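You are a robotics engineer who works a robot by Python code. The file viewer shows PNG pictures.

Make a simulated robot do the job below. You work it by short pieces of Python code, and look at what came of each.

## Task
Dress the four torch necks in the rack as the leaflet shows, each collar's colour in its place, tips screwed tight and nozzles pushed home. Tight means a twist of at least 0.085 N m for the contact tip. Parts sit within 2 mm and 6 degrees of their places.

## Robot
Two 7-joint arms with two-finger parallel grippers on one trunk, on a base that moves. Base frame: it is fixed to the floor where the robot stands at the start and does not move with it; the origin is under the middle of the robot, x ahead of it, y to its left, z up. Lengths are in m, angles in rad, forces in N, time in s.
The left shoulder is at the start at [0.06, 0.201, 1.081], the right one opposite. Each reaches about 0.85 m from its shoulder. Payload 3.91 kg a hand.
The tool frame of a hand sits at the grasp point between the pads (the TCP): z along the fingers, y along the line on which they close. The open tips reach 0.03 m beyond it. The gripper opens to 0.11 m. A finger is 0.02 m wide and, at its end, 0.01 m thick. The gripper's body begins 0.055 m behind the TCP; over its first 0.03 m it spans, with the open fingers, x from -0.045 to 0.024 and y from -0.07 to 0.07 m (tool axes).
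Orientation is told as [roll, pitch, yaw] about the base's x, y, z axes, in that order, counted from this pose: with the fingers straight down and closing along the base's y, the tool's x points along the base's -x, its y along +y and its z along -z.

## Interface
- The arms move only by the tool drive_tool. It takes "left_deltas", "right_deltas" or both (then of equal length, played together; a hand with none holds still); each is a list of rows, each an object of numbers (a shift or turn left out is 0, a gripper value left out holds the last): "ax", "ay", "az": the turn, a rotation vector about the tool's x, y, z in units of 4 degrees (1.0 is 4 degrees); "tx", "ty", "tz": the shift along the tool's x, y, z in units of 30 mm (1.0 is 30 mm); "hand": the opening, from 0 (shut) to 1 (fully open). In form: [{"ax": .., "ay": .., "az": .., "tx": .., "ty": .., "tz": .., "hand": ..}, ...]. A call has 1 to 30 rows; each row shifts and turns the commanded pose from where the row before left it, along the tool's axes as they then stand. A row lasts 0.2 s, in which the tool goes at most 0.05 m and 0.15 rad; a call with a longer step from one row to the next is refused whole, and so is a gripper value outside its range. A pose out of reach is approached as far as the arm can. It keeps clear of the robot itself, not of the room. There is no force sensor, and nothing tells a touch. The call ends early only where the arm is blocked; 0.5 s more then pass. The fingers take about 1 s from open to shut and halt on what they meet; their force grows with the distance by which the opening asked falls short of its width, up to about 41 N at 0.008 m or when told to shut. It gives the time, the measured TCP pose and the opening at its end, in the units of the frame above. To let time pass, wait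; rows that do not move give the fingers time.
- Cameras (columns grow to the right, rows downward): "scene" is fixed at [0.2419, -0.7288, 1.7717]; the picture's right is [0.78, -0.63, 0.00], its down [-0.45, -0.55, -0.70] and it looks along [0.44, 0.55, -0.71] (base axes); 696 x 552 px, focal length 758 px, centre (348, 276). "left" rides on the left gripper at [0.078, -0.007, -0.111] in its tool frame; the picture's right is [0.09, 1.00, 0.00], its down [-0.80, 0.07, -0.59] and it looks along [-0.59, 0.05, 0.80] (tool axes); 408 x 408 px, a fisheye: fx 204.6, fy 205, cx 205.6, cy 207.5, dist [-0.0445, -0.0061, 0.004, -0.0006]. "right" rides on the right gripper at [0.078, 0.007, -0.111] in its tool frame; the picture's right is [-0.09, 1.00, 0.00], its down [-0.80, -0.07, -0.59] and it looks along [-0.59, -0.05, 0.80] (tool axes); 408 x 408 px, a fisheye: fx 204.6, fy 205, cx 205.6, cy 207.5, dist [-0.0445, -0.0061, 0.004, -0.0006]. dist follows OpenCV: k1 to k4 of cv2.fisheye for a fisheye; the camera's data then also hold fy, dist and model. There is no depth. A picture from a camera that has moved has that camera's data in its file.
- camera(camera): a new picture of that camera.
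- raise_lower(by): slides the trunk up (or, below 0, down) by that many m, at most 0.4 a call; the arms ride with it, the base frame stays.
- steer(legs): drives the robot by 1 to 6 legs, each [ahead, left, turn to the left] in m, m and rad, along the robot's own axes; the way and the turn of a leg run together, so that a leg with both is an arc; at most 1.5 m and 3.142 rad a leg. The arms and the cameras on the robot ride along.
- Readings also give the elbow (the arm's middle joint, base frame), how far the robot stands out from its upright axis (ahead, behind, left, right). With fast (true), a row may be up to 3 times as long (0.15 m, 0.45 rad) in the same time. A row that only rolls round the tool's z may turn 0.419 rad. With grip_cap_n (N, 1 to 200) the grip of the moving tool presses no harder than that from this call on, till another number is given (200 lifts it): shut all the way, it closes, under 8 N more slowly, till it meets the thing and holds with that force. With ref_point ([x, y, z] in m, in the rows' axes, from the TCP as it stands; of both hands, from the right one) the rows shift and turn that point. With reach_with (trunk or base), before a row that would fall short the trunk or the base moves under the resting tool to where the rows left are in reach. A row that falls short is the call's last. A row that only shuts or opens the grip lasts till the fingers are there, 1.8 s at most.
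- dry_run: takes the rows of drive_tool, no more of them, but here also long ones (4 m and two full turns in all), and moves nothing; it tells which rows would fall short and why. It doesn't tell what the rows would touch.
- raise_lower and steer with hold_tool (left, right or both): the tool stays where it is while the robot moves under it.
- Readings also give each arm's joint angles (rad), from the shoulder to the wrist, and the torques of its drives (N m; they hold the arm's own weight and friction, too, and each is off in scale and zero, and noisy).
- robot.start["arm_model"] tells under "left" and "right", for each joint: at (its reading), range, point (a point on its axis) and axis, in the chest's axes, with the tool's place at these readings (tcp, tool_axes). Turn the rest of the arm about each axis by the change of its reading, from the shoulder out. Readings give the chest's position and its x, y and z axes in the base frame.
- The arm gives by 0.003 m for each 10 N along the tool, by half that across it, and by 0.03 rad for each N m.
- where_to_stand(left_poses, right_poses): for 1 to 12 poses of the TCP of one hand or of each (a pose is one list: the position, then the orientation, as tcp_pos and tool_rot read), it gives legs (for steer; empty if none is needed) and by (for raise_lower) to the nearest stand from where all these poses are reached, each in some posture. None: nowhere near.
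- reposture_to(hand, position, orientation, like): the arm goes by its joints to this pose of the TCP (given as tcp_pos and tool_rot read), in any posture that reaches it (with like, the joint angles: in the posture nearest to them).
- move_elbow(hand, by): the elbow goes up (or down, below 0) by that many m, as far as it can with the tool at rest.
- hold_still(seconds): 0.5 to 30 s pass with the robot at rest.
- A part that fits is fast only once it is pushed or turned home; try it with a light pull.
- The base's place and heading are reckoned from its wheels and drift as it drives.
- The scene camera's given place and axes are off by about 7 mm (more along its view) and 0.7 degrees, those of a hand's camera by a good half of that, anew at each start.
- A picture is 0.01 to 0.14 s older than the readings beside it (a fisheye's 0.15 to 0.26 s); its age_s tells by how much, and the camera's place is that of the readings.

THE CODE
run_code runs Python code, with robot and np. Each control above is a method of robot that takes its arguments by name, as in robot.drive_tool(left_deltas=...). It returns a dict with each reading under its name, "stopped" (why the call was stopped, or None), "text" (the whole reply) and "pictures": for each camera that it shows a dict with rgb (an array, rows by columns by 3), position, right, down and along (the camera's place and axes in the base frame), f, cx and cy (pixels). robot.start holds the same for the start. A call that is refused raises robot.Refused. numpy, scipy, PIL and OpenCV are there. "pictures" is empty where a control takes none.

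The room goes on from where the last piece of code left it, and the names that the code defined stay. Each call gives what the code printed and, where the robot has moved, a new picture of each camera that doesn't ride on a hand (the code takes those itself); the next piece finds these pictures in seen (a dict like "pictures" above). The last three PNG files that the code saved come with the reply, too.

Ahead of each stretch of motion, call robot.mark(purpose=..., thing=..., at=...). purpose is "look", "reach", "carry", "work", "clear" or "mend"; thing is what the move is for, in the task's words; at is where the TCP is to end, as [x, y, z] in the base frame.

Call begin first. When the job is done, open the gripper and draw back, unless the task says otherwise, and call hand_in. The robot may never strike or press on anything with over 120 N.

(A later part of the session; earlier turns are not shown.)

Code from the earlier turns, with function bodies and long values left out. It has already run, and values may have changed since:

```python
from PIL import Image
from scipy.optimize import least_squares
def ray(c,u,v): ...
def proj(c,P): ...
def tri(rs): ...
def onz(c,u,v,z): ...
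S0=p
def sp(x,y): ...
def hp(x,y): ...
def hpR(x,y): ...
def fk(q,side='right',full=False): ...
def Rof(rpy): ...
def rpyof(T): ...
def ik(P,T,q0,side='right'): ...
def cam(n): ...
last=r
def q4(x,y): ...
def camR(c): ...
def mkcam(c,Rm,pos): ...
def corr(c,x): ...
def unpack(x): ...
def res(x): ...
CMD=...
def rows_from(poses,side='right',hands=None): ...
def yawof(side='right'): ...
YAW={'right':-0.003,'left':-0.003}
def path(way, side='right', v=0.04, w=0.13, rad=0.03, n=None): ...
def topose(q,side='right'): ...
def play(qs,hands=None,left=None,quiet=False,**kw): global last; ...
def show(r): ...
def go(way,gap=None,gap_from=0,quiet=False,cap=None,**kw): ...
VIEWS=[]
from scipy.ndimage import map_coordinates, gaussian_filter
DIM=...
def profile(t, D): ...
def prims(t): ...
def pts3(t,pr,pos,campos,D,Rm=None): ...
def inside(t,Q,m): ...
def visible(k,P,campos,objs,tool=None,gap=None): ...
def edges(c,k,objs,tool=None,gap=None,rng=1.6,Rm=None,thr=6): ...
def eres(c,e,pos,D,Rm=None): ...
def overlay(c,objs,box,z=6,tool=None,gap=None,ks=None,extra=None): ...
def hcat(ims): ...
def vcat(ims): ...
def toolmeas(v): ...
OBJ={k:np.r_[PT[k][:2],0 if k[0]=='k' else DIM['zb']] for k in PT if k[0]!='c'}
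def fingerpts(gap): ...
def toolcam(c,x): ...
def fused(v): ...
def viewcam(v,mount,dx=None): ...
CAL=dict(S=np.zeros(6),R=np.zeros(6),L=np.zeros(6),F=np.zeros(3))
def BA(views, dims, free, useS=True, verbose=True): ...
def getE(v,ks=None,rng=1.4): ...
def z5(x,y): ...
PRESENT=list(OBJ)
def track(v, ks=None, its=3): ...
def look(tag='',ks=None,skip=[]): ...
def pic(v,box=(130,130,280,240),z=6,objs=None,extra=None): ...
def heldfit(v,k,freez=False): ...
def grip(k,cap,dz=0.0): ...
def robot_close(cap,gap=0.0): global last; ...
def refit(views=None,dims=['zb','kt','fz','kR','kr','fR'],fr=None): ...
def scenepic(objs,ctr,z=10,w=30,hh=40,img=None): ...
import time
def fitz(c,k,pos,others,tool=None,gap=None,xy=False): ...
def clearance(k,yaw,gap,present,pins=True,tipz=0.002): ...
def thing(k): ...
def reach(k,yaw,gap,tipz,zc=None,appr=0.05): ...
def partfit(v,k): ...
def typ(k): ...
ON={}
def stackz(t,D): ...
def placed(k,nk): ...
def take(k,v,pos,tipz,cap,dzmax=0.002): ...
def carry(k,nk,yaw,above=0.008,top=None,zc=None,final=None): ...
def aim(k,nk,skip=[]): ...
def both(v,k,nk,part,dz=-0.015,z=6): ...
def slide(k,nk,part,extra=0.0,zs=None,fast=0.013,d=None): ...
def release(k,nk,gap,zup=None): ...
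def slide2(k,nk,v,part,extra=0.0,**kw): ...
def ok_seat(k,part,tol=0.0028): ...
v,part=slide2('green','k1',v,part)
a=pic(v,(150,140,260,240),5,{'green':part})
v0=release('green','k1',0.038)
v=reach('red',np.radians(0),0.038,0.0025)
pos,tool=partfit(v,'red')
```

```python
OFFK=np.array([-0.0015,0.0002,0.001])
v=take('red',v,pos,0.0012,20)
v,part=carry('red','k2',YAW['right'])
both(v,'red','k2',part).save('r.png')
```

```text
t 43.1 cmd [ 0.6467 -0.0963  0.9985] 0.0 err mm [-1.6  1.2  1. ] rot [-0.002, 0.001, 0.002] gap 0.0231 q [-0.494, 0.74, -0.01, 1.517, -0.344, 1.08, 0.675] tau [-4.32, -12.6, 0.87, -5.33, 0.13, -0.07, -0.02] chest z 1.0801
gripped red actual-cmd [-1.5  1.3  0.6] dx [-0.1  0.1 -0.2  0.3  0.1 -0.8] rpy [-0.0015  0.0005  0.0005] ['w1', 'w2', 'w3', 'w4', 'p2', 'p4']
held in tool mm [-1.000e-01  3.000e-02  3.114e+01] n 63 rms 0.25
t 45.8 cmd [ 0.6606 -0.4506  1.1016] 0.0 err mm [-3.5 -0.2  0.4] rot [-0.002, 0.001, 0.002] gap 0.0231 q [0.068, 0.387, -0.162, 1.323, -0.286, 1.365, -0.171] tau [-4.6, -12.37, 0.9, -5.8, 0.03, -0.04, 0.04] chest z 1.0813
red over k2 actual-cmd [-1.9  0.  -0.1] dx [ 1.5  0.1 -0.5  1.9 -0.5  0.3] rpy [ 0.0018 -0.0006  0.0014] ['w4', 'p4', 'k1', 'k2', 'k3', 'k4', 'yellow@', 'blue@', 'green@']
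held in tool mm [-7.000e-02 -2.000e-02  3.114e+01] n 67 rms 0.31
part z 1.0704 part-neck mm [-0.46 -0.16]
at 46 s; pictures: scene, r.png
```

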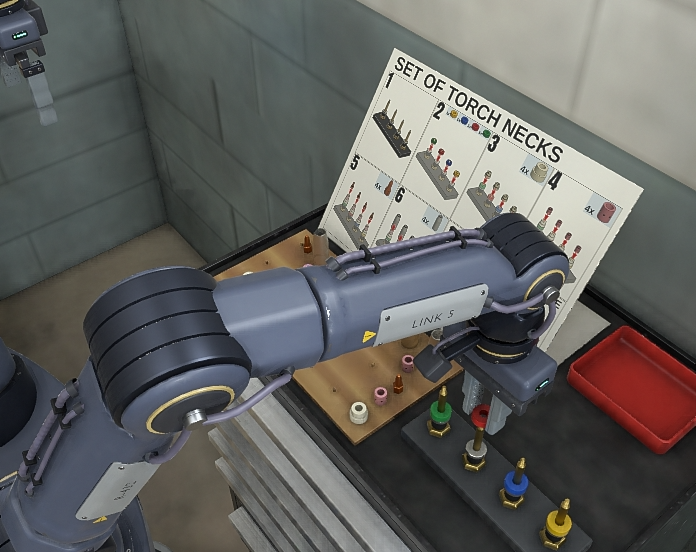

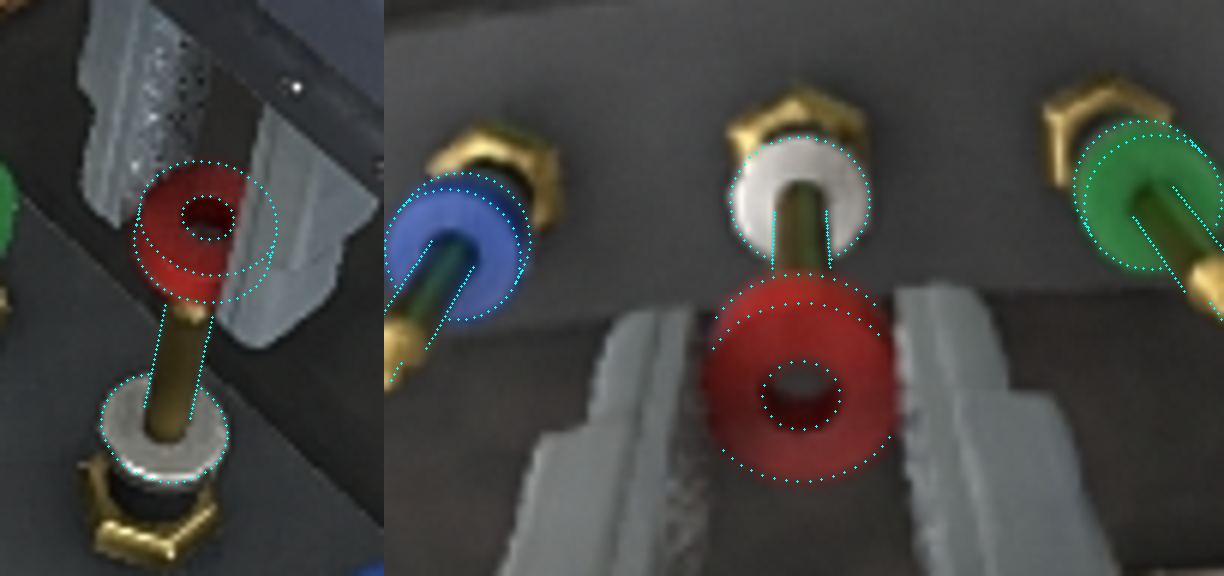

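```python
v,part=slide2('red','k2',v,part); a=pic(v,(150,140,260,240),5,{'red':part}); a.save('r.png'); ok_seat('red',part)
v0=release('red','k2',0.036)
v=reach('w4',np.radians(0),0.036,0.003)
pos,tool=partfit(v,'w4')
hcat([a,pic(v0,(150,90,270,210),5),pic(v,(150,130,260,230),6)]).save('r.png')
```

```text
t 47.7 cmd [ 0.661  -0.4505  1.0388] 0.0 err mm [-2.1  1.8  3.5] rot [-0.003, 0.0, 0.0] gap 0.0224 q [0.105, 0.443, -0.171, 1.436, -0.286, 1.19, -0.162] tau [-4.13, -10.88, 0.93, -4.94, 0.28, -0.03, 0.01] chest z 1.0814
red seated actual-cmd [-1.9  0.6  2.7] dx [ 0.1 -0.6 -0.1  2.  -0.1  0.9] rpy [ 0.0008 -0.0008  0.0003] ['w4', 'p3', 'p4', 'n3', 'n4', 'k1', 'k3', 'k4', 'yellow@', 'blue@', 'green@']
held in tool mm [ 0.15  0.24 31.14] n 50 rms 0.26
part z - seat mm 1.5 part-neck [-0.23  0.76] slip mm [ 0.2  0.2 -0. ]
cleared k2 actual-cmd [-1.9  0.9 -1.5] dx [ 0.5 -0.3 -2.6  0.8 -0.5 -0.6] rpy [-0.0012  0.0001 -0.0002] ['w4', 'p4', 'k1', 'k2', 'k3', 'k4', 'yellow@', 'blue@', 'green@']
red height over its seat mm -0.2
t 51.5 cmd [ 0.6025 -0.3103  0.9998] 0.0 err mm [-1.8  1.6  1.1] rot [-0.003, 0.001, 0.0] gap 0.0364 q [-0.141, 0.375, -0.112, 1.847, -0.379, 0.972, 0.257] tau [-3.63, -9.7, 0.9, -5.17, 0.1, 0.04, 0.03] chest z 1.0813
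at w4 actual-cmd [-2.1  0.4  1.1] dx [ 0.3 -0.5  0.2  0.  -0.1 -0.1] rpy [-0.0029  0.0015 -0.0003] ['w4', 'p2', 'p4']
w4 seen-map mm [-0.  0.  0.] in tool [-0.2  0.3 32.9]
at 52 s; pictures: scene, r.png
```

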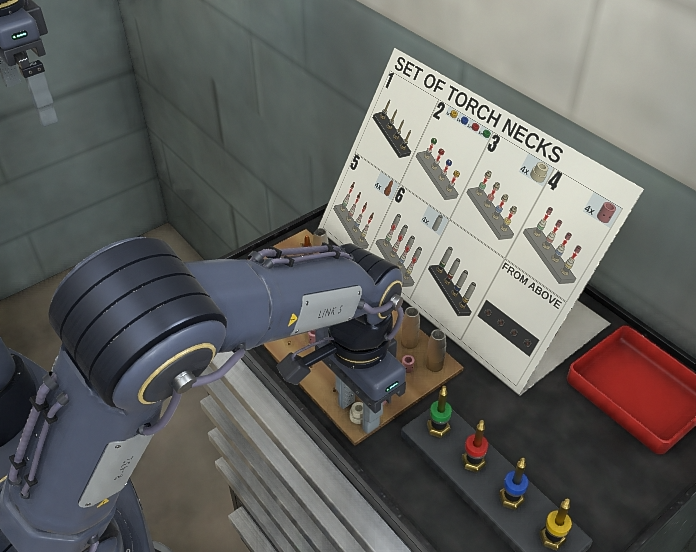

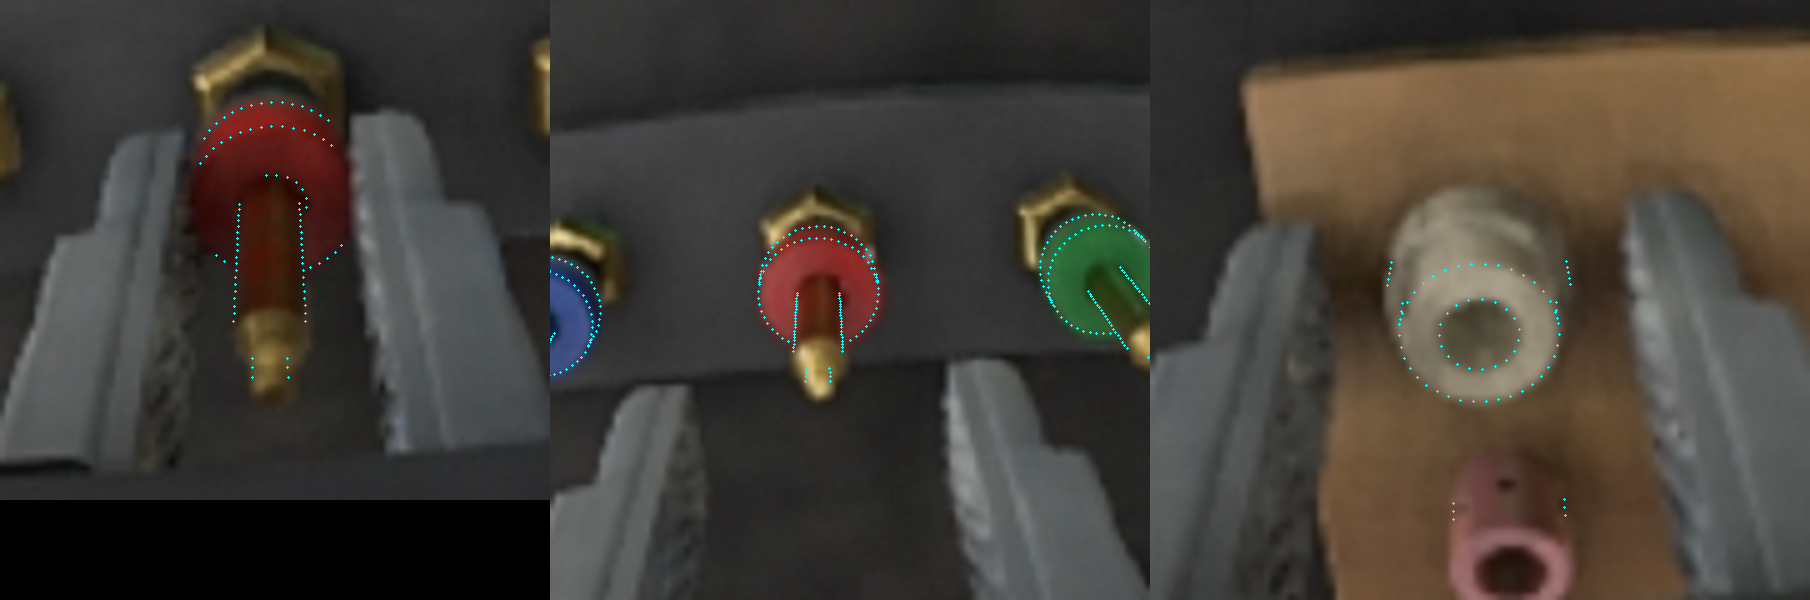

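```python
v=take('w4',v,pos,0.0022,20)
v,part=carry('w4','k4',YAW['right'])
both(v,'w4','k4',part).save('r.png')
```

```text
t 52.9 cmd [ 0.6027 -0.3101  0.9991] 0.0 err mm [-2.4  1.8  2.1] rot [-0.002, 0.005, 0.002] gap 0.0222 q [-0.143, 0.375, -0.112, 1.845, -0.379, 0.976, 0.258] tau [-3.62, -10.17, 0.95, -4.82, 0.04, 0.01, 0.02] chest z 1.0813
gripped w4 actual-cmd [-2.1  0.9  1.6] dx [ 0.1 -0.3 -0.2 -0.1  0.  -0.1] rpy [-0.0027  0.0046  0.0003] ['p2']
held in tool mm [-0.82  0.15 32.69] n 62 rms 0.32
t 55.2 cmd [ 0.6586 -0.5709  1.1032] 0.0 err mm [-0.9  0.8  1.4] rot [-0.002, 0.005, 0.002] gap 0.0222 q [0.288, 0.49, -0.222, 1.042, -0.211, 1.463, -0.473] tau [-5.04, -15.23, 0.3, -6.11, 0.03, -0.07, 0.03] chest z 1.0813
w4 over k4 actual-cmd [-1.   0.8  1.3] dx [ 0.5 -0.4 -0.3 -0.  -0.2  0.5] rpy [-0.0017  0.0051  0.0009] ['k1', 'k2', 'k3', 'k4', 'yellow@', 'blue@', 'green@', 'red@']
held in tool mm [-1.01  0.12 32.69] n 61 rms 0.41
part z 1.0717 part-neck mm [0.54 0.46]
at 55 s; pictures: scene, r.png
```

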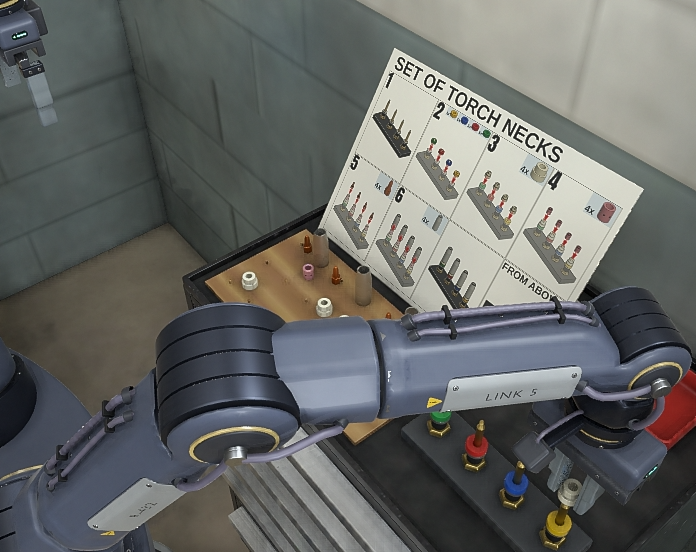

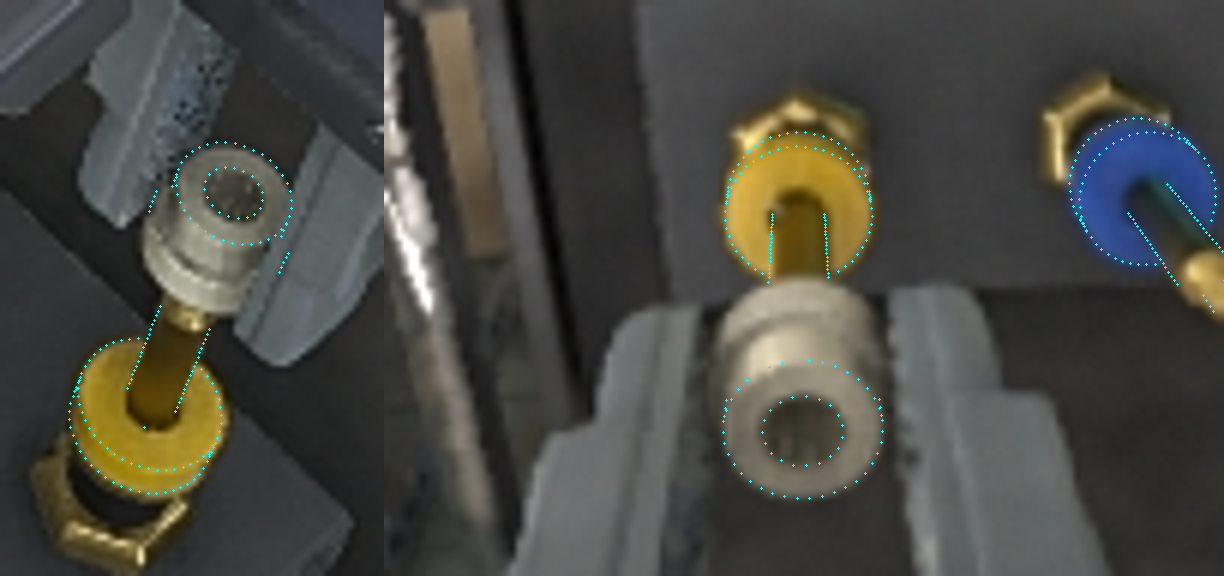

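```python
v,part=slide2('w4','k4',v,part); a=pic(v,(150,140,260,240),5,{'w4':part}); a.save('r.png'); ok_seat('w4',part)
v0=release('w4','k4',0.036)
v=reach('w1',np.radians(0),0.036,0.0025)
pos,tool=partfit(v,'w1')
hcat([a,pic(v0,(150,90,270,210),5),pic(v,(150,130,260,230),6)]).save('r.png')
```

```text
t 57.2 cmd [ 0.6584 -0.5711  1.049 ] 0.0 err mm [-1.1  1.8  1.5] rot [0.002, 0.0, 0.0] gap 0.0222 q [0.321, 0.52, -0.222, 1.157, -0.201, 1.306, -0.471] tau [-3.13, -13.7, -0.69, -5.48, -0.32, 0.23, -0.01] chest z 1.0813
w4 seated actual-cmd [-1.1  0.2  1. ] dx [ 0.4 -1.  -1.1 -0.7  0.2  0.2] rpy [ 0.0007 -0.0008 -0.0008] ['k1', 'k2', 'k3', 'blue@', 'green@', 'red@']
held in tool mm [-1.09  0.1  32.69] n 54 rms 0.49
part z - seat mm -0.2 part-neck [ 0.5  -0.31] slip mm [-0.3 -0.1  0. ]
cleared k4 actual-cmd [-2.  -0.3  1. ] dx [ 0.  -0.1 -0.9 -0.2  0.  -0.7] rpy [ 0.0009  0.0002 -0.002 ] ['k1', 'k2', 'k3', 'k4', 'yellow@', 'blue@', 'green@', 'red@']
w4 height over its seat mm 1.3
t 63.5 cmd [ 0.6259 -0.0315  0.9993] 0.0 err mm [-2.   1.9  0.4] rot [0.0, 0.002, 0.0] gap 0.036 q [-0.618, 0.812, 0.0, 1.463, -0.318, 1.098, 0.794] tau [-4.34, -14.77, 0.7, -5.16, 0.09, 0.01, -0.01] chest z 1.081
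at w1 actual-cmd [-1.4  2.1  0.5] dx [ 0.9  0.7  0.1  0.4 -0.  -0. ] rpy [-0.0001  0.0019 -0.0004] ['w1', 'p2']
w1 seen-map mm [-0.1 -0.   0. ] in tool [ 0.6 -1.6 31.8]
at 63 s; pictures: scene, r.png
```

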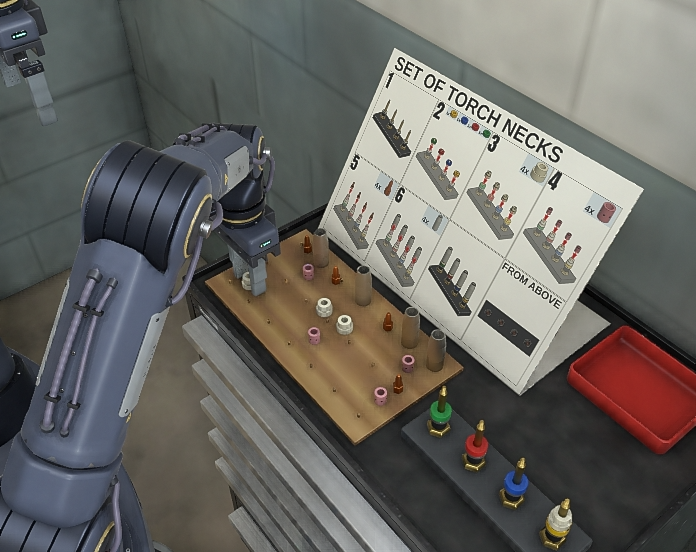

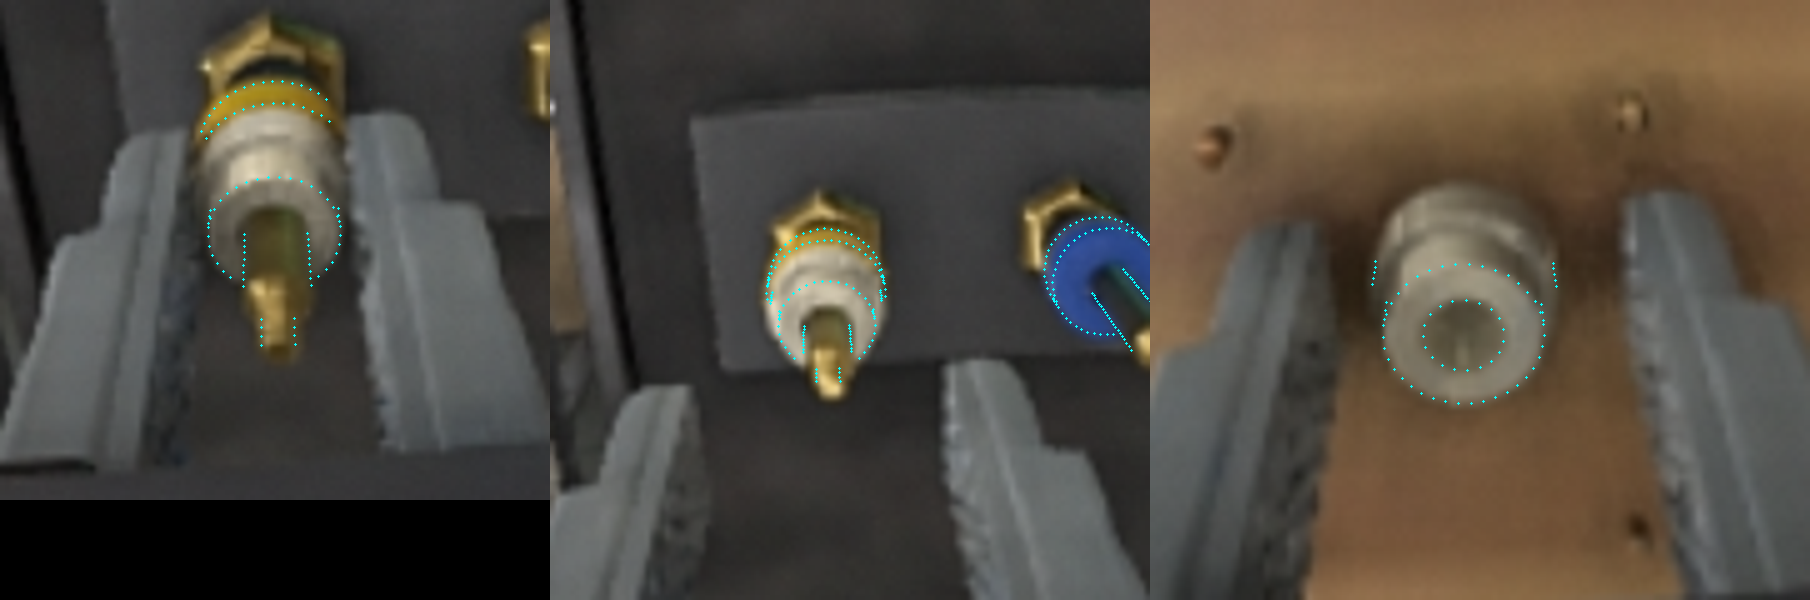

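```python
def scene_avg(n=4):
    cs=[cam('scene') for i in range(n)]; c=dict(cs[0]); c['rgb']=np.mean([q['rgb'] for q in cs],0).round().astype(np.uint8); return c
def rackcheck(z=5,ov=True):
    s=scene_avg(); Sc=corr(s,CAL['S']); o={j:OBJ[j] for j in PRESENT if j[0]=='k' or j in ON}
    print({j:round((fitz(Sc,j,OBJ[j],{i:o[i] for i in o if i!=j})[2]-OBJ[j][2])*1e3,1) for j in ON if typ(j)!='t' and edges(Sc,j,o) is not None})
    return overlay(Sc,o if ov else {},(415,350,595,552),z)
b=rackcheck()
v=take('w1',v,pos,0.002,20)
v,part=carry('w1','k1',YAW['right'])
hcat([b,pic(v,(150,115,260,211),6,{'w1':part})]).save('r.png')
```

```text
{'yellow@': np.float64(-0.1), 'blue@': np.float64(0.5), 'green@': np.float64(1.0), 'red@': np.float64(0.5), 'w4@': np.float64(0.2)}
t 65.0 cmd [ 0.6253 -0.0331  0.9995] 0.0 err mm [-0.9  1.6  1.2] rot [-0.002, 0.004, 0.0] gap 0.0207 q [-0.618, 0.808, 0.0, 1.464, -0.318, 1.101, 0.794] tau [-3.84, -13.02, 0.91, -5.3, 0.11, -0.04, 0.0] chest z 1.081
gripped w1 actual-cmd [-1.9  1.6  1.6] dx [-0.4 -0.  -0.1  0.   0.1 -0.2] rpy [-0.0021  0.0033 -0.0009] ['p2']
held in tool mm [ 0.58  0.19 33.05] n 55 rms 0.3
t 68.2 cmd [ 0.6617 -0.3907  1.1035] 0.0 err mm [-2.7  0.8  1.7] rot [-0.001, 0.004, 0.0] gap 0.0207 q [-0.063, 0.384, -0.152, 1.393, -0.302, 1.354, -0.016] tau [-4.48, -11.78, 1.2, -5.66, 0.01, -0.02, 0.05] chest z 1.0812
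w1 over k1 actual-cmd [-1.8  0.4 -0.1] dx [ 0.6 -1.  -1.6  2.  -0.7 -0.8] rpy [-0.0001  0.0032 -0.0013] ['p3', 'p4', 'n4', 'k1', 'k2', 'k3', 'k4', 'yellow@', 'blue@', 'green@', 'red@', 'w4@']
held in tool mm [ 0.45  0.21 33.05] n 53 rms 0.37
part z 1.0704 part-neck mm [-0.26  0.19]
at 68 s; pictures: scene, r.png
```

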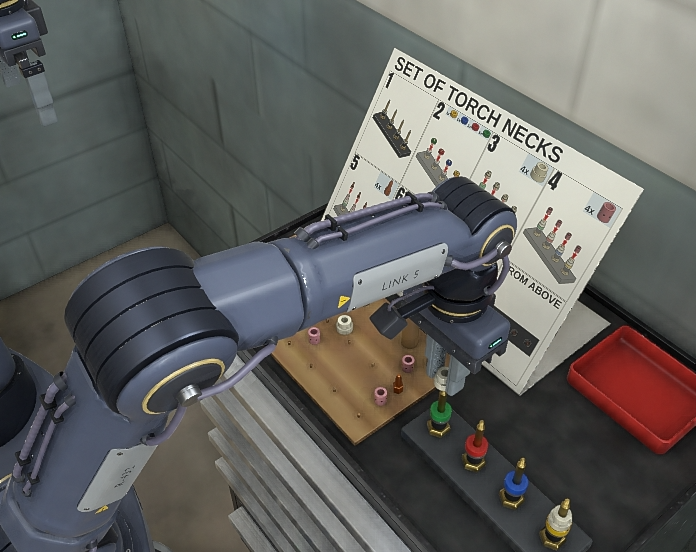

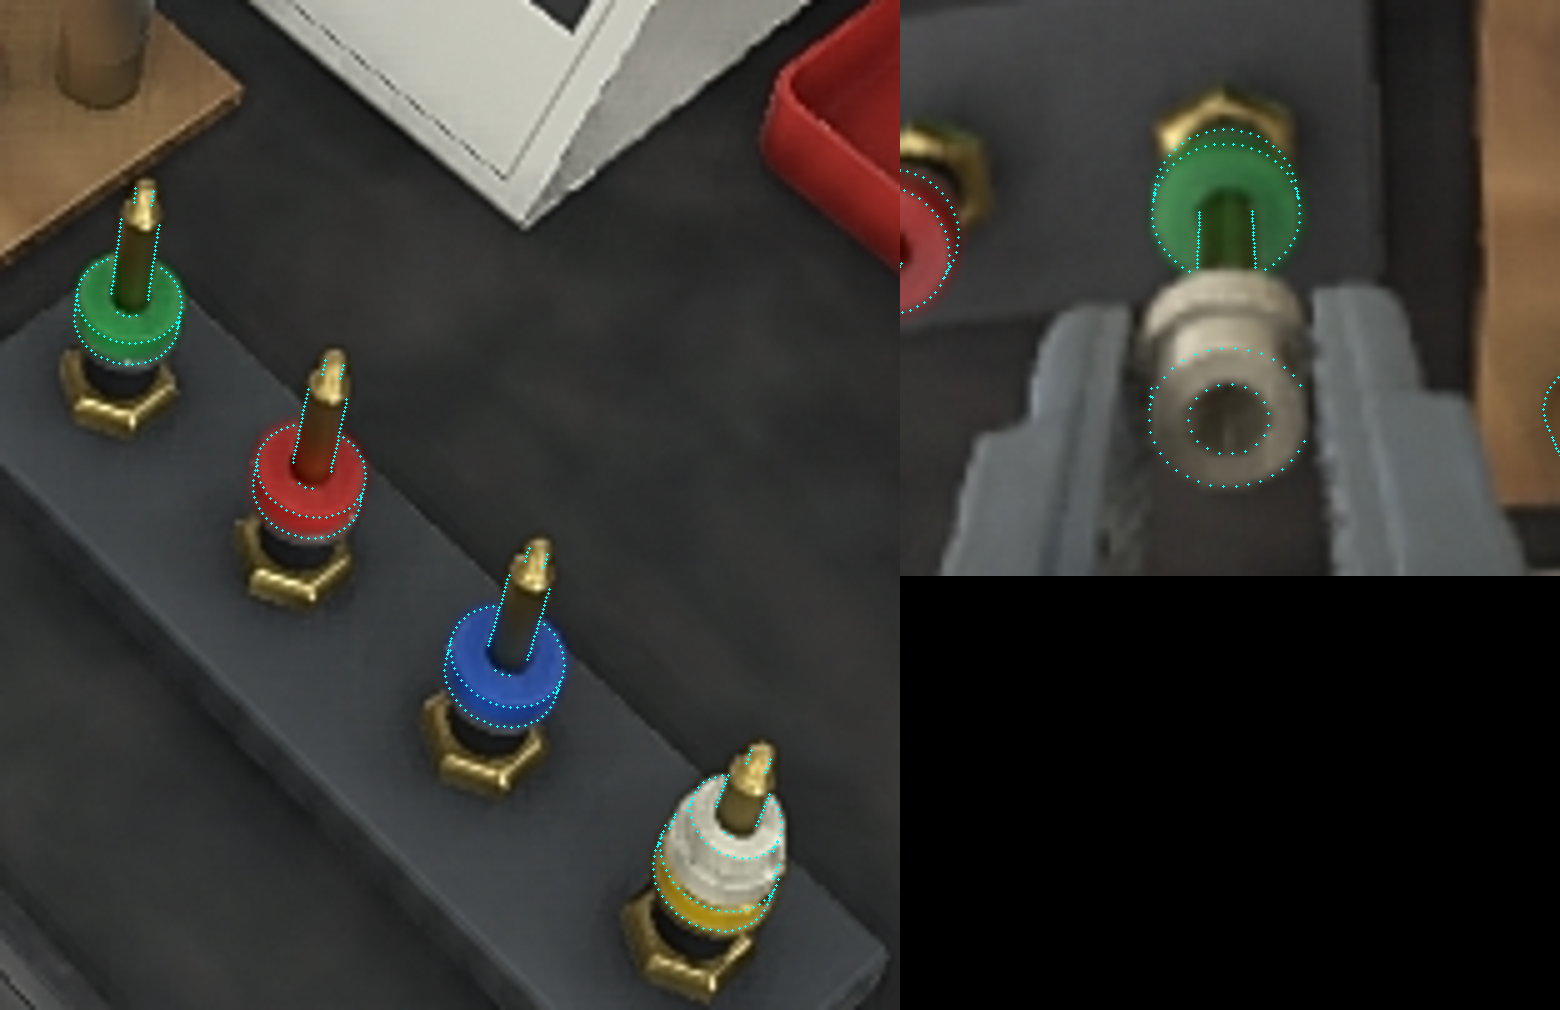

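```python
v,part=slide2('w1','k1',v,part); a=pic(v,(150,140,260,240),4,{'w1':part}); a.save('r.png'); ok_seat('w1',part)
v0=release('w1','k1',0.036)
print(clearance('w3',np.radians(75),0.036,[j for j in PRESENT if j not in ON]))
OFFG=np.array([-0.0025,0.001,0.0012])
v=reach('w3',np.radians(75),0.036,0.0025)
pos,tool=partfit(v,'w3')
hcat([a,pic(v0,(150,90,270,190),4),pic(v,(130,130,280,230),4)]).save('r.png')
```

```text
t 69.9 cmd [ 0.662  -0.3908  1.0493] 0.0 err mm [-1.1  2.5  3. ] rot [-0.002, 0.004, -0.002] gap 0.0207 q [-0.028, 0.431, -0.162, 1.491, -0.305, 1.203, -0.012] tau [-4.35, -9.64, 1.15, -4.6, 0.26, -0.19, 0.06] chest z 1.0813
w1 seated actual-cmd [-1.6  0.9  4.3] dx [ 0.3 -0.7  1.2  2.5 -0.8 -0.1] rpy [-0.0002  0.0036 -0.0019] ['w3', 'p2', 'p3', 'p4', 'n3', 'n4', 'k2', 'k3', 'k4', 'yellow@', 'blue@', 'red@', 'w4@']
held in tool mm [ 0.51  0.39 33.05] n 47 rms 0.43
part z - seat mm 3.1 part-neck [0.2  0.81] slip mm [-0.1  0.2  0. ]
Traceback (most recent call last):
  File "code30", line 2, in <module>
    v,part=slide2('w1','k1',v,part); a=pic(v,(150,140,260,240),4,{'w1':part}); a.save('r.png'); ok_seat('w1',part)
                                                                                                ~~~~~~~^^^^^^^^^^^
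  File "code24", line 6, in ok_seat
    assert abs(part[2]-stackz(typ(k),DIM))<tol,'not seated'
           ^^^^^^^^^^^^^^^^^^^^^^^^^^^^^^^^^^^
AssertionError: not seated
at 70 s; pictures: scene, r.png
```

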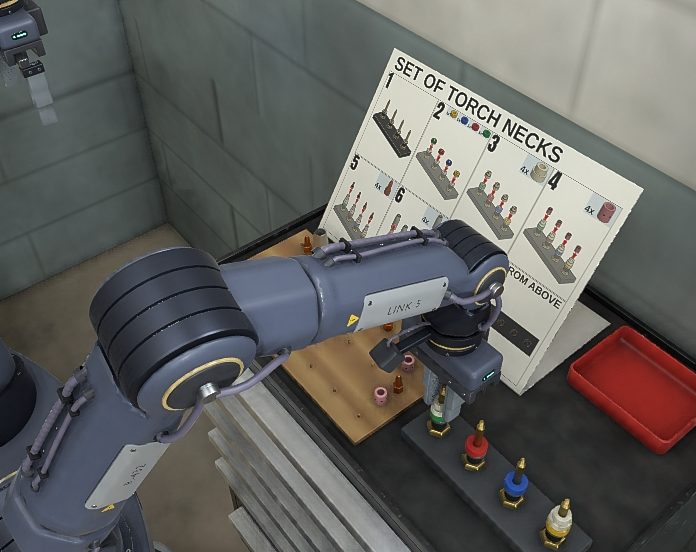

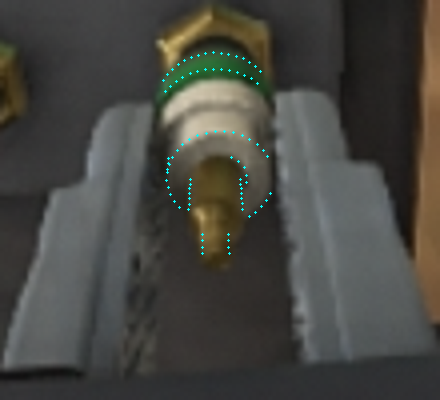

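```python
v0=release('w1','k1',0.036)
print(clearance('w3',np.radians(75),0.036,[j for j in PRESENT if j not in ON]))
OFFG=np.array([-0.0025,0.001,0.0012])
v=reach('w3',np.radians(75),0.036,0.0025)
pos,tool=partfit(v,'w3')
hcat([rackcheck(3),pic(v0,(150,90,270,190),4),pic(v,(130,130,280,230),4)]).save('r.png')
```

```text
cleared k1 actual-cmd [-1.7  1.4  0. ] dx [-0.3 -0.4 -2.3 -2.1  1.2  2.4] rpy [0.0013 0.0004 0.0011] ['p3', 'p4', 'n4', 'k1', 'k2', 'k3', 'k4', 'yellow@', 'blue@', 'green@', 'red@', 'w4@']
w1 height over its seat mm 3.8
(np.float64(0.008830882097476725), 'pin')
t 74.9 cmd [ 0.6806 -0.1864  0.9993] 1.309 err mm [-3.6  2.6  0.9] rot [0.004, -0.002, 1.309] gap 0.0356 q [-0.204, 0.684, 0.136, 1.501, -0.464, 1.119, -0.761] tau [-4.88, -13.52, 1.65, -5.67, 0.1, 0.0, -0.03] chest z 1.0812
at w3 actual-cmd [-2.3  2.   0.6] dx [ 0.  -0.2 -0.5 -0.1  0.1 -0.7] rpy [ 0.0024 -0.0029  1.3086] ['w3', 'p2', 'p3', 'p4', 'n3', 'n4']
w3 seen-map mm [-0.1  0.   0. ] in tool [ 1.1 -0.1 31.9]
{'yellow@': np.float64(-0.6), 'blue@': np.float64(0.5), 'green@': np.float64(2.3), 'red@': np.float64(0.5), 'w4@': np.float64(0.1), 'w1@': np.float64(1.2)}
at 75 s; pictures: scene, r.png
```

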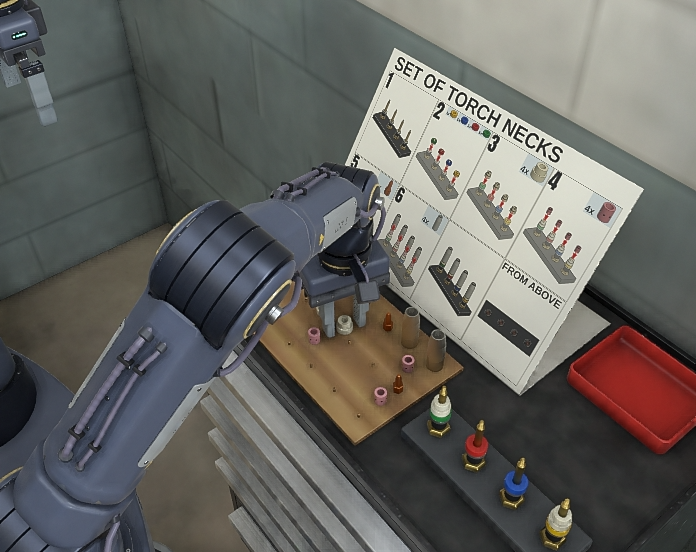

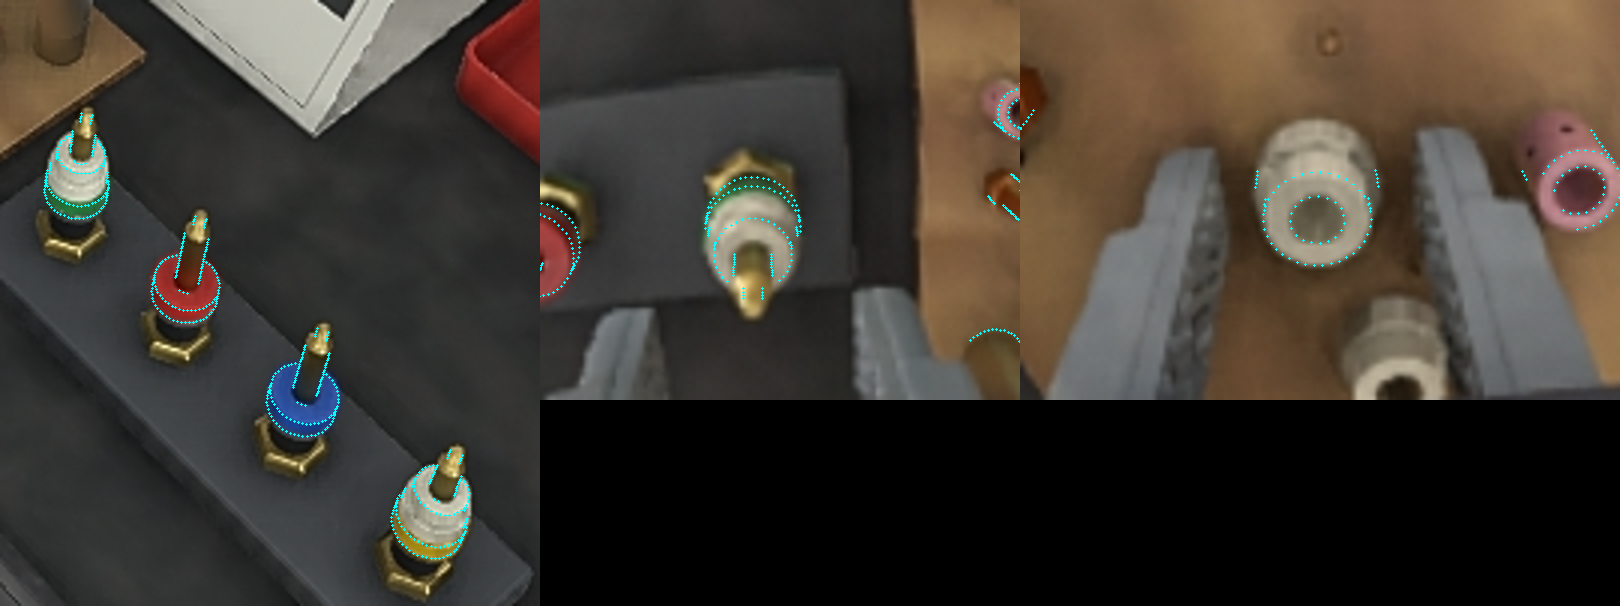

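```python
def shift(a,b,box):
    x0,y0,x1,y1=box; A=gaussian_filter(a.astype(float).mean(2),0.7); B=gaussian_filter(b.astype(float).mean(2),0.7)
    yy,xx=np.mgrid[y0:y1,x0:x1]; t=A[y0:y1,x0:x1].ravel()
    def f(s):
        u=map_coordinates(B,[yy+s[1],xx+s[0]],order=3).ravel(); M=np.c_[u,np.ones_like(u)]
        return M@np.linalg.lstsq(M,t,rcond=None)[0]-t
    return least_squares(f,[0.01,0.01],diff_step=None,x_scale=0.1).x
s=scene_avg()
BOX=dict(nut1=(426,428,452,440),nut2=(461,463,488,474),nut3=(499,499,526,511),nut4=(539,540,567,551),tip1=(438,383,450,397),tip4=(560,496,572,509),tray=(564,360,584,392),leaf=(510,380,532,398),board=(345,430,368,448),rackc=(398,422,412,442))
for k,b in BOX.items(): print(k,shift(S0['rgb'],s['rgb'],b).round(2))
v0=[q for q in VIEWS if q['tag']=='cleared k1'][-1]
print([( (P_-v0['cmd'][0])*1e3).round(1) for P_,_ in toolmeas(v0)],[rpyof(T_).round(4) for _,T_ in toolmeas(v0)])
vcat([pic(v0,(60,100,380,220),5),Image.fromarray(s['rgb']).crop((415,375,595,552)).resize((900,885),Image.BICUBIC)]).save('r.png')
```

```text
nut1 [0.03 0.03]
nut2 [0.05 0.  ]
nut3 [ 0.   -0.02]
nut4 [ 0.04 -0.06]
tip1 [ 0.21 -0.22]
tip4 [0.03 0.05]
tray [0.05 0.  ]
leaf [ 0.   -0.01]
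board [0.1 0. ]
rackc [-0.02  0.02]
[array([-1.8,  2.1,  1.9]), array([-1.3,  1.2,  2.3]), array([-1. ,  2.4,  3. ])] [array([ 0.003,  0.001, -0.002]), array([ 0.0047, -0.0018, -0.0013]), array([ 0.0025, -0.0014, -0.0007])]
at 75 s; pictures: r.png
```

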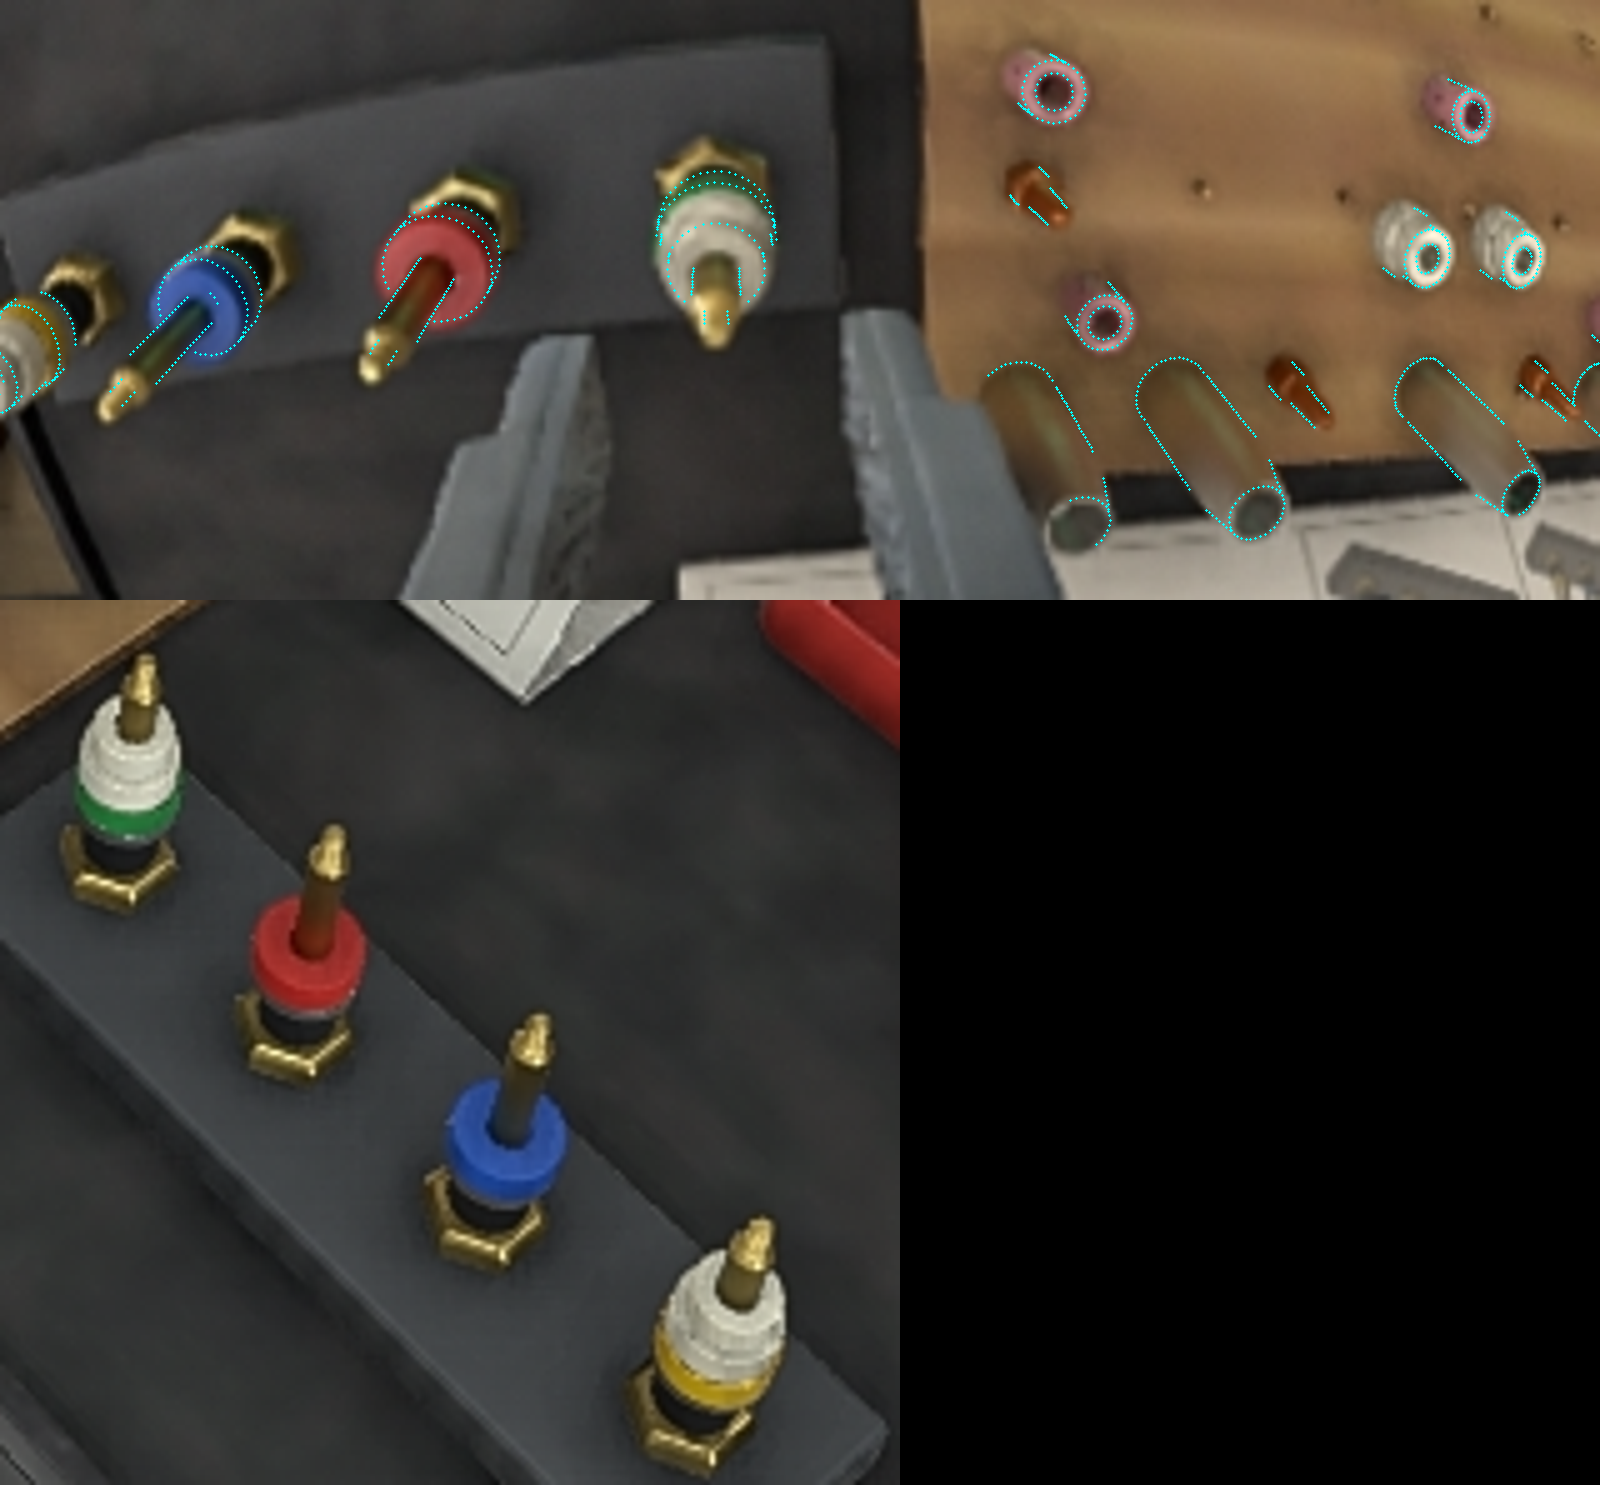

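```python
def camavg(n=3):
    time.sleep(0.15); cs=[cam('right') for i in range(n+1)][1:]; c=dict(cs[-1]); c['rgb']=np.mean([q['rgb'] for q in cs],0).round().astype(np.uint8); return c
def look(tag='',ks=None,skip=[]):
    c=camavg(); v=dict(c=c,r=last,cmd=(CMD['right'][0].copy(),CMD['right'][1].copy()),yaw=YAW['right'],tag=tag,present=list(PRESENT),skip=list(skip)); v['f']=fused(v); VIEWS.append(v)
    c,tool=track(v,ks); v['off']=tool[0]-v['cmd'][0]
    print(tag,'actual-cmd',(v['off']*1e3).round(1),'dx',(v['dx']*1e3).round(1),'rpy',rpyof(tool[1]).round(4),len(v['E']))
    return v
def show(r):
    print('t',r['time'],'cmd',CMD['right'][0].round(4),round(YAW['right'],3),'err mm',((np.array(r['right_tcp_pos'])-CMD['right'][0])*1000).round(1),'gap',r['right_finger_gap'],'q7',r['right_joint angles'][6],'tau',r['right_joint torques'])
v=take('w3',v,pos,0.002,20)
v,part=carry('w3','k3',YAW['right'])
both(v,'w3','k3',part,z=5).save('r.png')
```

```text
t 76.2 cmd [ 0.6804 -0.1874  0.9994] 1.309 err mm [-1.7  0.4  0.5] gap 0.0204 q7 -0.764 tau [-4.96, -14.03, 1.66, -5.43, 0.09, 0.07, -0.02]
gripped w3 actual-cmd [-1.8  1.5  0.4] dx [ 0.1  0.7 -0.5  0.   0.1 -1.3] rpy [ 5.6000e-03 -5.0000e-04  1.3092e+00] 5
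held in tool mm [-7.100e-01  2.000e-02  3.183e+01] n 54 rms 0.37
t 78.9 cmd [ 0.6598 -0.5113  1.1023] 1.309 err mm [-0.8 -0.3 -0. ] gap 0.0203 q7 -1.576 tau [-4.69, -14.93, 1.33, -5.54, -0.02, -0.02, 0.08]
w3 over k3 actual-cmd [-1.  -0.3 -0.2] dx [-0.6  0.3 -0.7  0.5  0.5 -0.3] rpy [ 0.0074 -0.0017  1.3108] 7
held in tool mm [-0.66  0.12 31.83] n 54 rms 0.39
part z 1.0703 part-neck mm [ 0.21 -0.38]
at 79 s; pictures: scene, r.png
```

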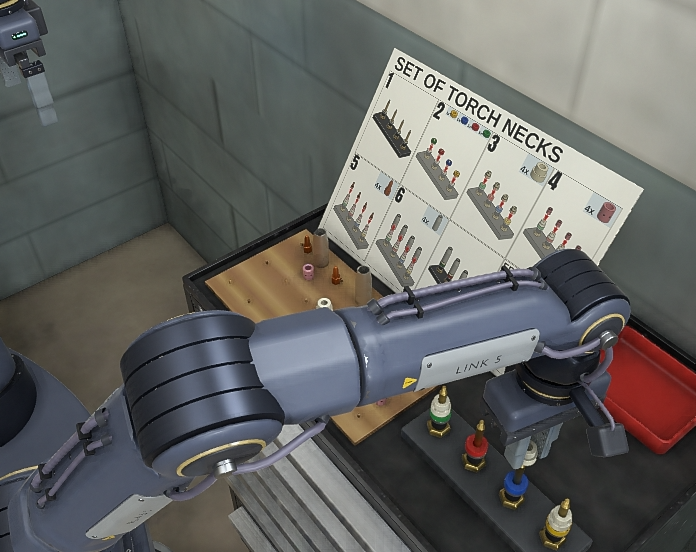

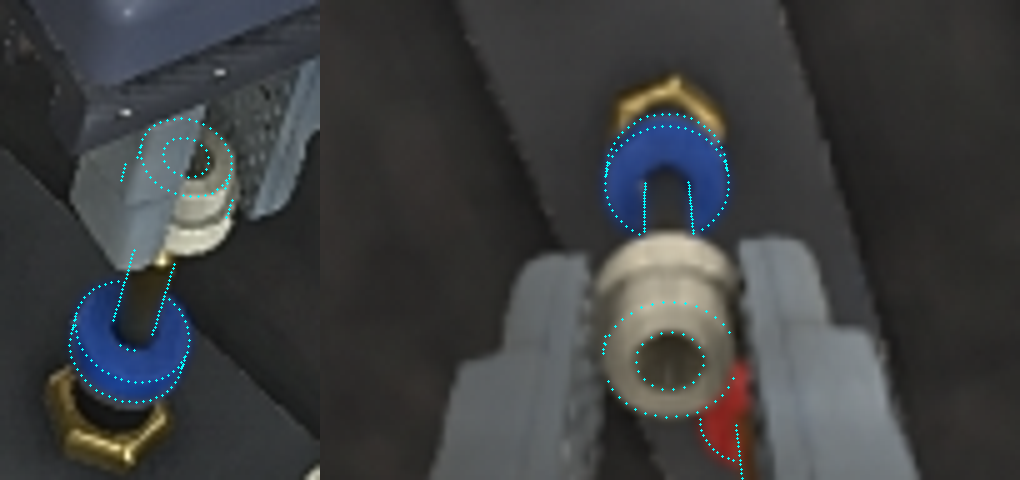

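```python
def ok_seat(k,part,tol=0.004):
    assert abs(part[2]-stackz(typ(k),DIM))<tol,'not seated'
v,part=slide2('w3','k3',v,part); a=pic(v,(150,140,260,240),4,{'w3':part}); a.save('r.png'); ok_seat('w3',part)
v0=release('w3','k3',0.036)
print(clearance('w2',np.radians(75),0.036,[j for j in PRESENT if j not in ON]))
OFFG=np.array([-0.0022,0.0016,0.0008])
v=reach('w2',np.radians(75),0.036,0.0022)
pos,tool=partfit(v,'w2')
hcat([a,pic(v0,(150,90,270,190),4),pic(v,(130,130,280,230),4)]).save('r.png')
```

```text
t 80.6 cmd [ 0.6599 -0.5111  1.0481] 1.309 err mm [-0.5  0.   2.4] gap 0.0203 q7 -1.562 tau [-4.33, -12.55, 0.92, -4.44, 0.13, -0.07, 0.07]
w3 seated actual-cmd [-0.4  0.3  2.3] dx [ 0.2  0.6 -0.2  0.3 -0.1  0.1] rpy [ 4.4000e-03 -4.0000e-04  1.3095e+00] 3
held in tool mm [-0.91  0.38 31.83] n 50 rms 0.42
part z - seat mm 1.1 part-neck [0.81 0.62] slip mm [-0.2  0.4  0. ]
cleared k3 actual-cmd [-1.3  1.1  0.2] dx [ 0.3  0.3 -0.6  0.4 -0.1 -1. ] rpy [ 5.0000e-03 -3.0000e-04  1.3093e+00] 7
w3 height over its seat mm 2.5
(np.float64(0.009905605862399509), 'pin')
t 85.5 cmd [ 0.6786 -0.1436  0.9994] 1.309 err mm [-1.8  2.8  0.8] gap 0.0356 q7 -0.667 tau [-5.14, -15.08, 1.85, -5.08, 0.1, 0.04, -0.02]
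at w2 actual-cmd [-1.5  1.7 -0. ] dx [-0.3 -0.2 -0.8  0.1  0.4 -0.8] rpy [0.0048 0.0014 1.309 ] 5
w2 seen-map mm [-0.  -0.1  0. ] in tool [ 0.3  0.5 31.4]
at 85 s; pictures: scene, r.png
```

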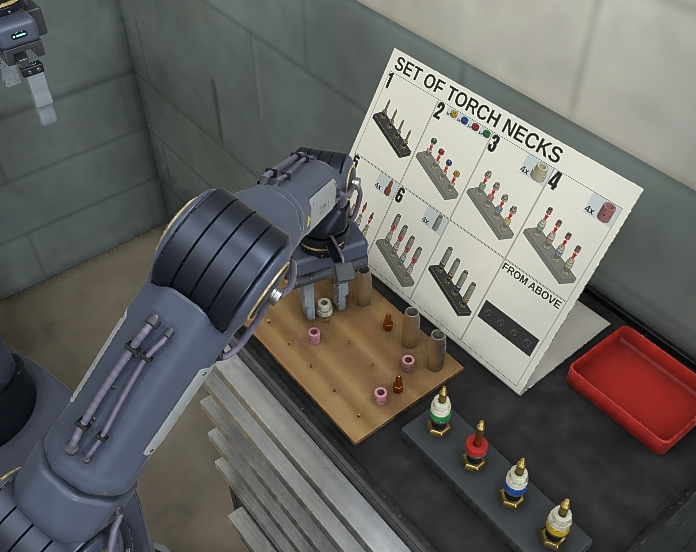

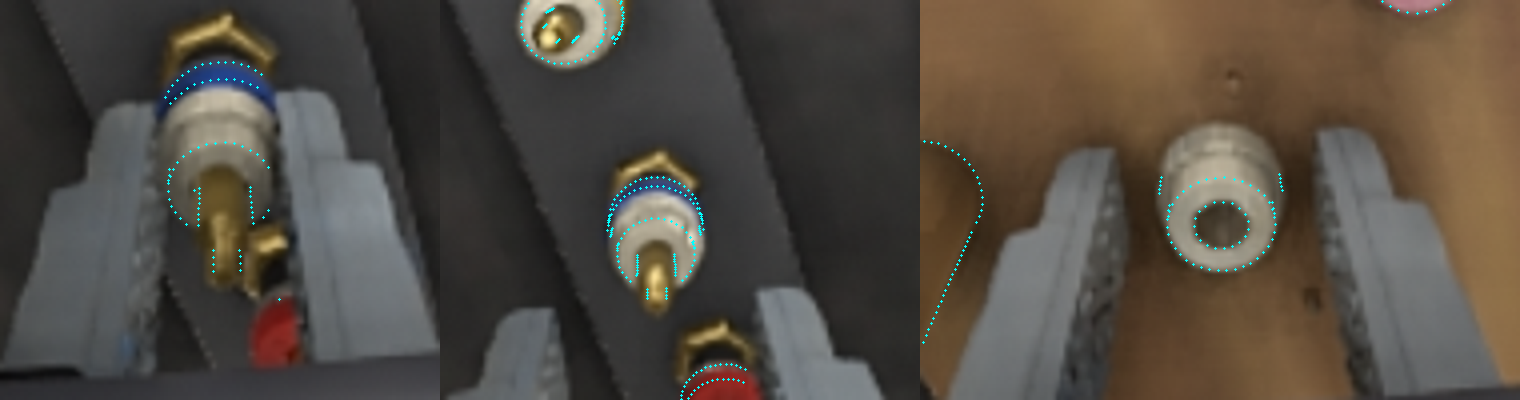

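```python
b=rackcheck(3)
OFFK=np.array([-0.0012,0.0002,0.0005])
v=take('w2',v,pos,0.002,20)
v,part=carry('w2','k2',YAW['right'])
hcat([b,both(v,'w2','k2',part,z=5)]).save('r.png')
```

```text
{'yellow@': np.float64(-0.5), 'blue@': np.float64(1.9), 'green@': np.float64(2.2), 'red@': np.float64(0.5), 'w4@': np.float64(0.2), 'w1@': np.float64(1.3), 'w3@': np.float64(1.3)}
t 87.4 cmd [ 0.6779 -0.1438  1.    ] 1.309 err mm [-2.   3.1  0.8] gap 0.0214 q7 -0.667 tau [-4.98, -13.96, 1.66, -4.81, 0.08, 0.07, 0.0]
gripped w2 actual-cmd [-2.   1.6  0.3] dx [ 0.  -0.2 -0.3 -0.3  0.3 -0.6] rpy [ 0.0023 -0.0051  1.3089] 4
held in tool mm [ 0.26  0.26 32.35] n 58 rms 0.4
t 90.6 cmd [ 0.6607 -0.4504  1.1033] 1.309 err mm [-1.7  1.8  0.3] gap 0.0214 q7 -1.408 tau [-4.45, -12.53, 1.8, -6.01, 0.04, 0.11, 0.06]
w2 over k2 actual-cmd [-2.3  1.2 -0.7] dx [-0.2  0.  -0.7  0.2 -0.2  0.6] rpy [4.000e-04 2.700e-03 1.311e+00] 11
held in tool mm [ 0.16  0.26 32.35] n 56 rms 0.44
part z 1.0703 part-neck mm [-1.13  1.03]
at 91 s; pictures: scene, r.png
```

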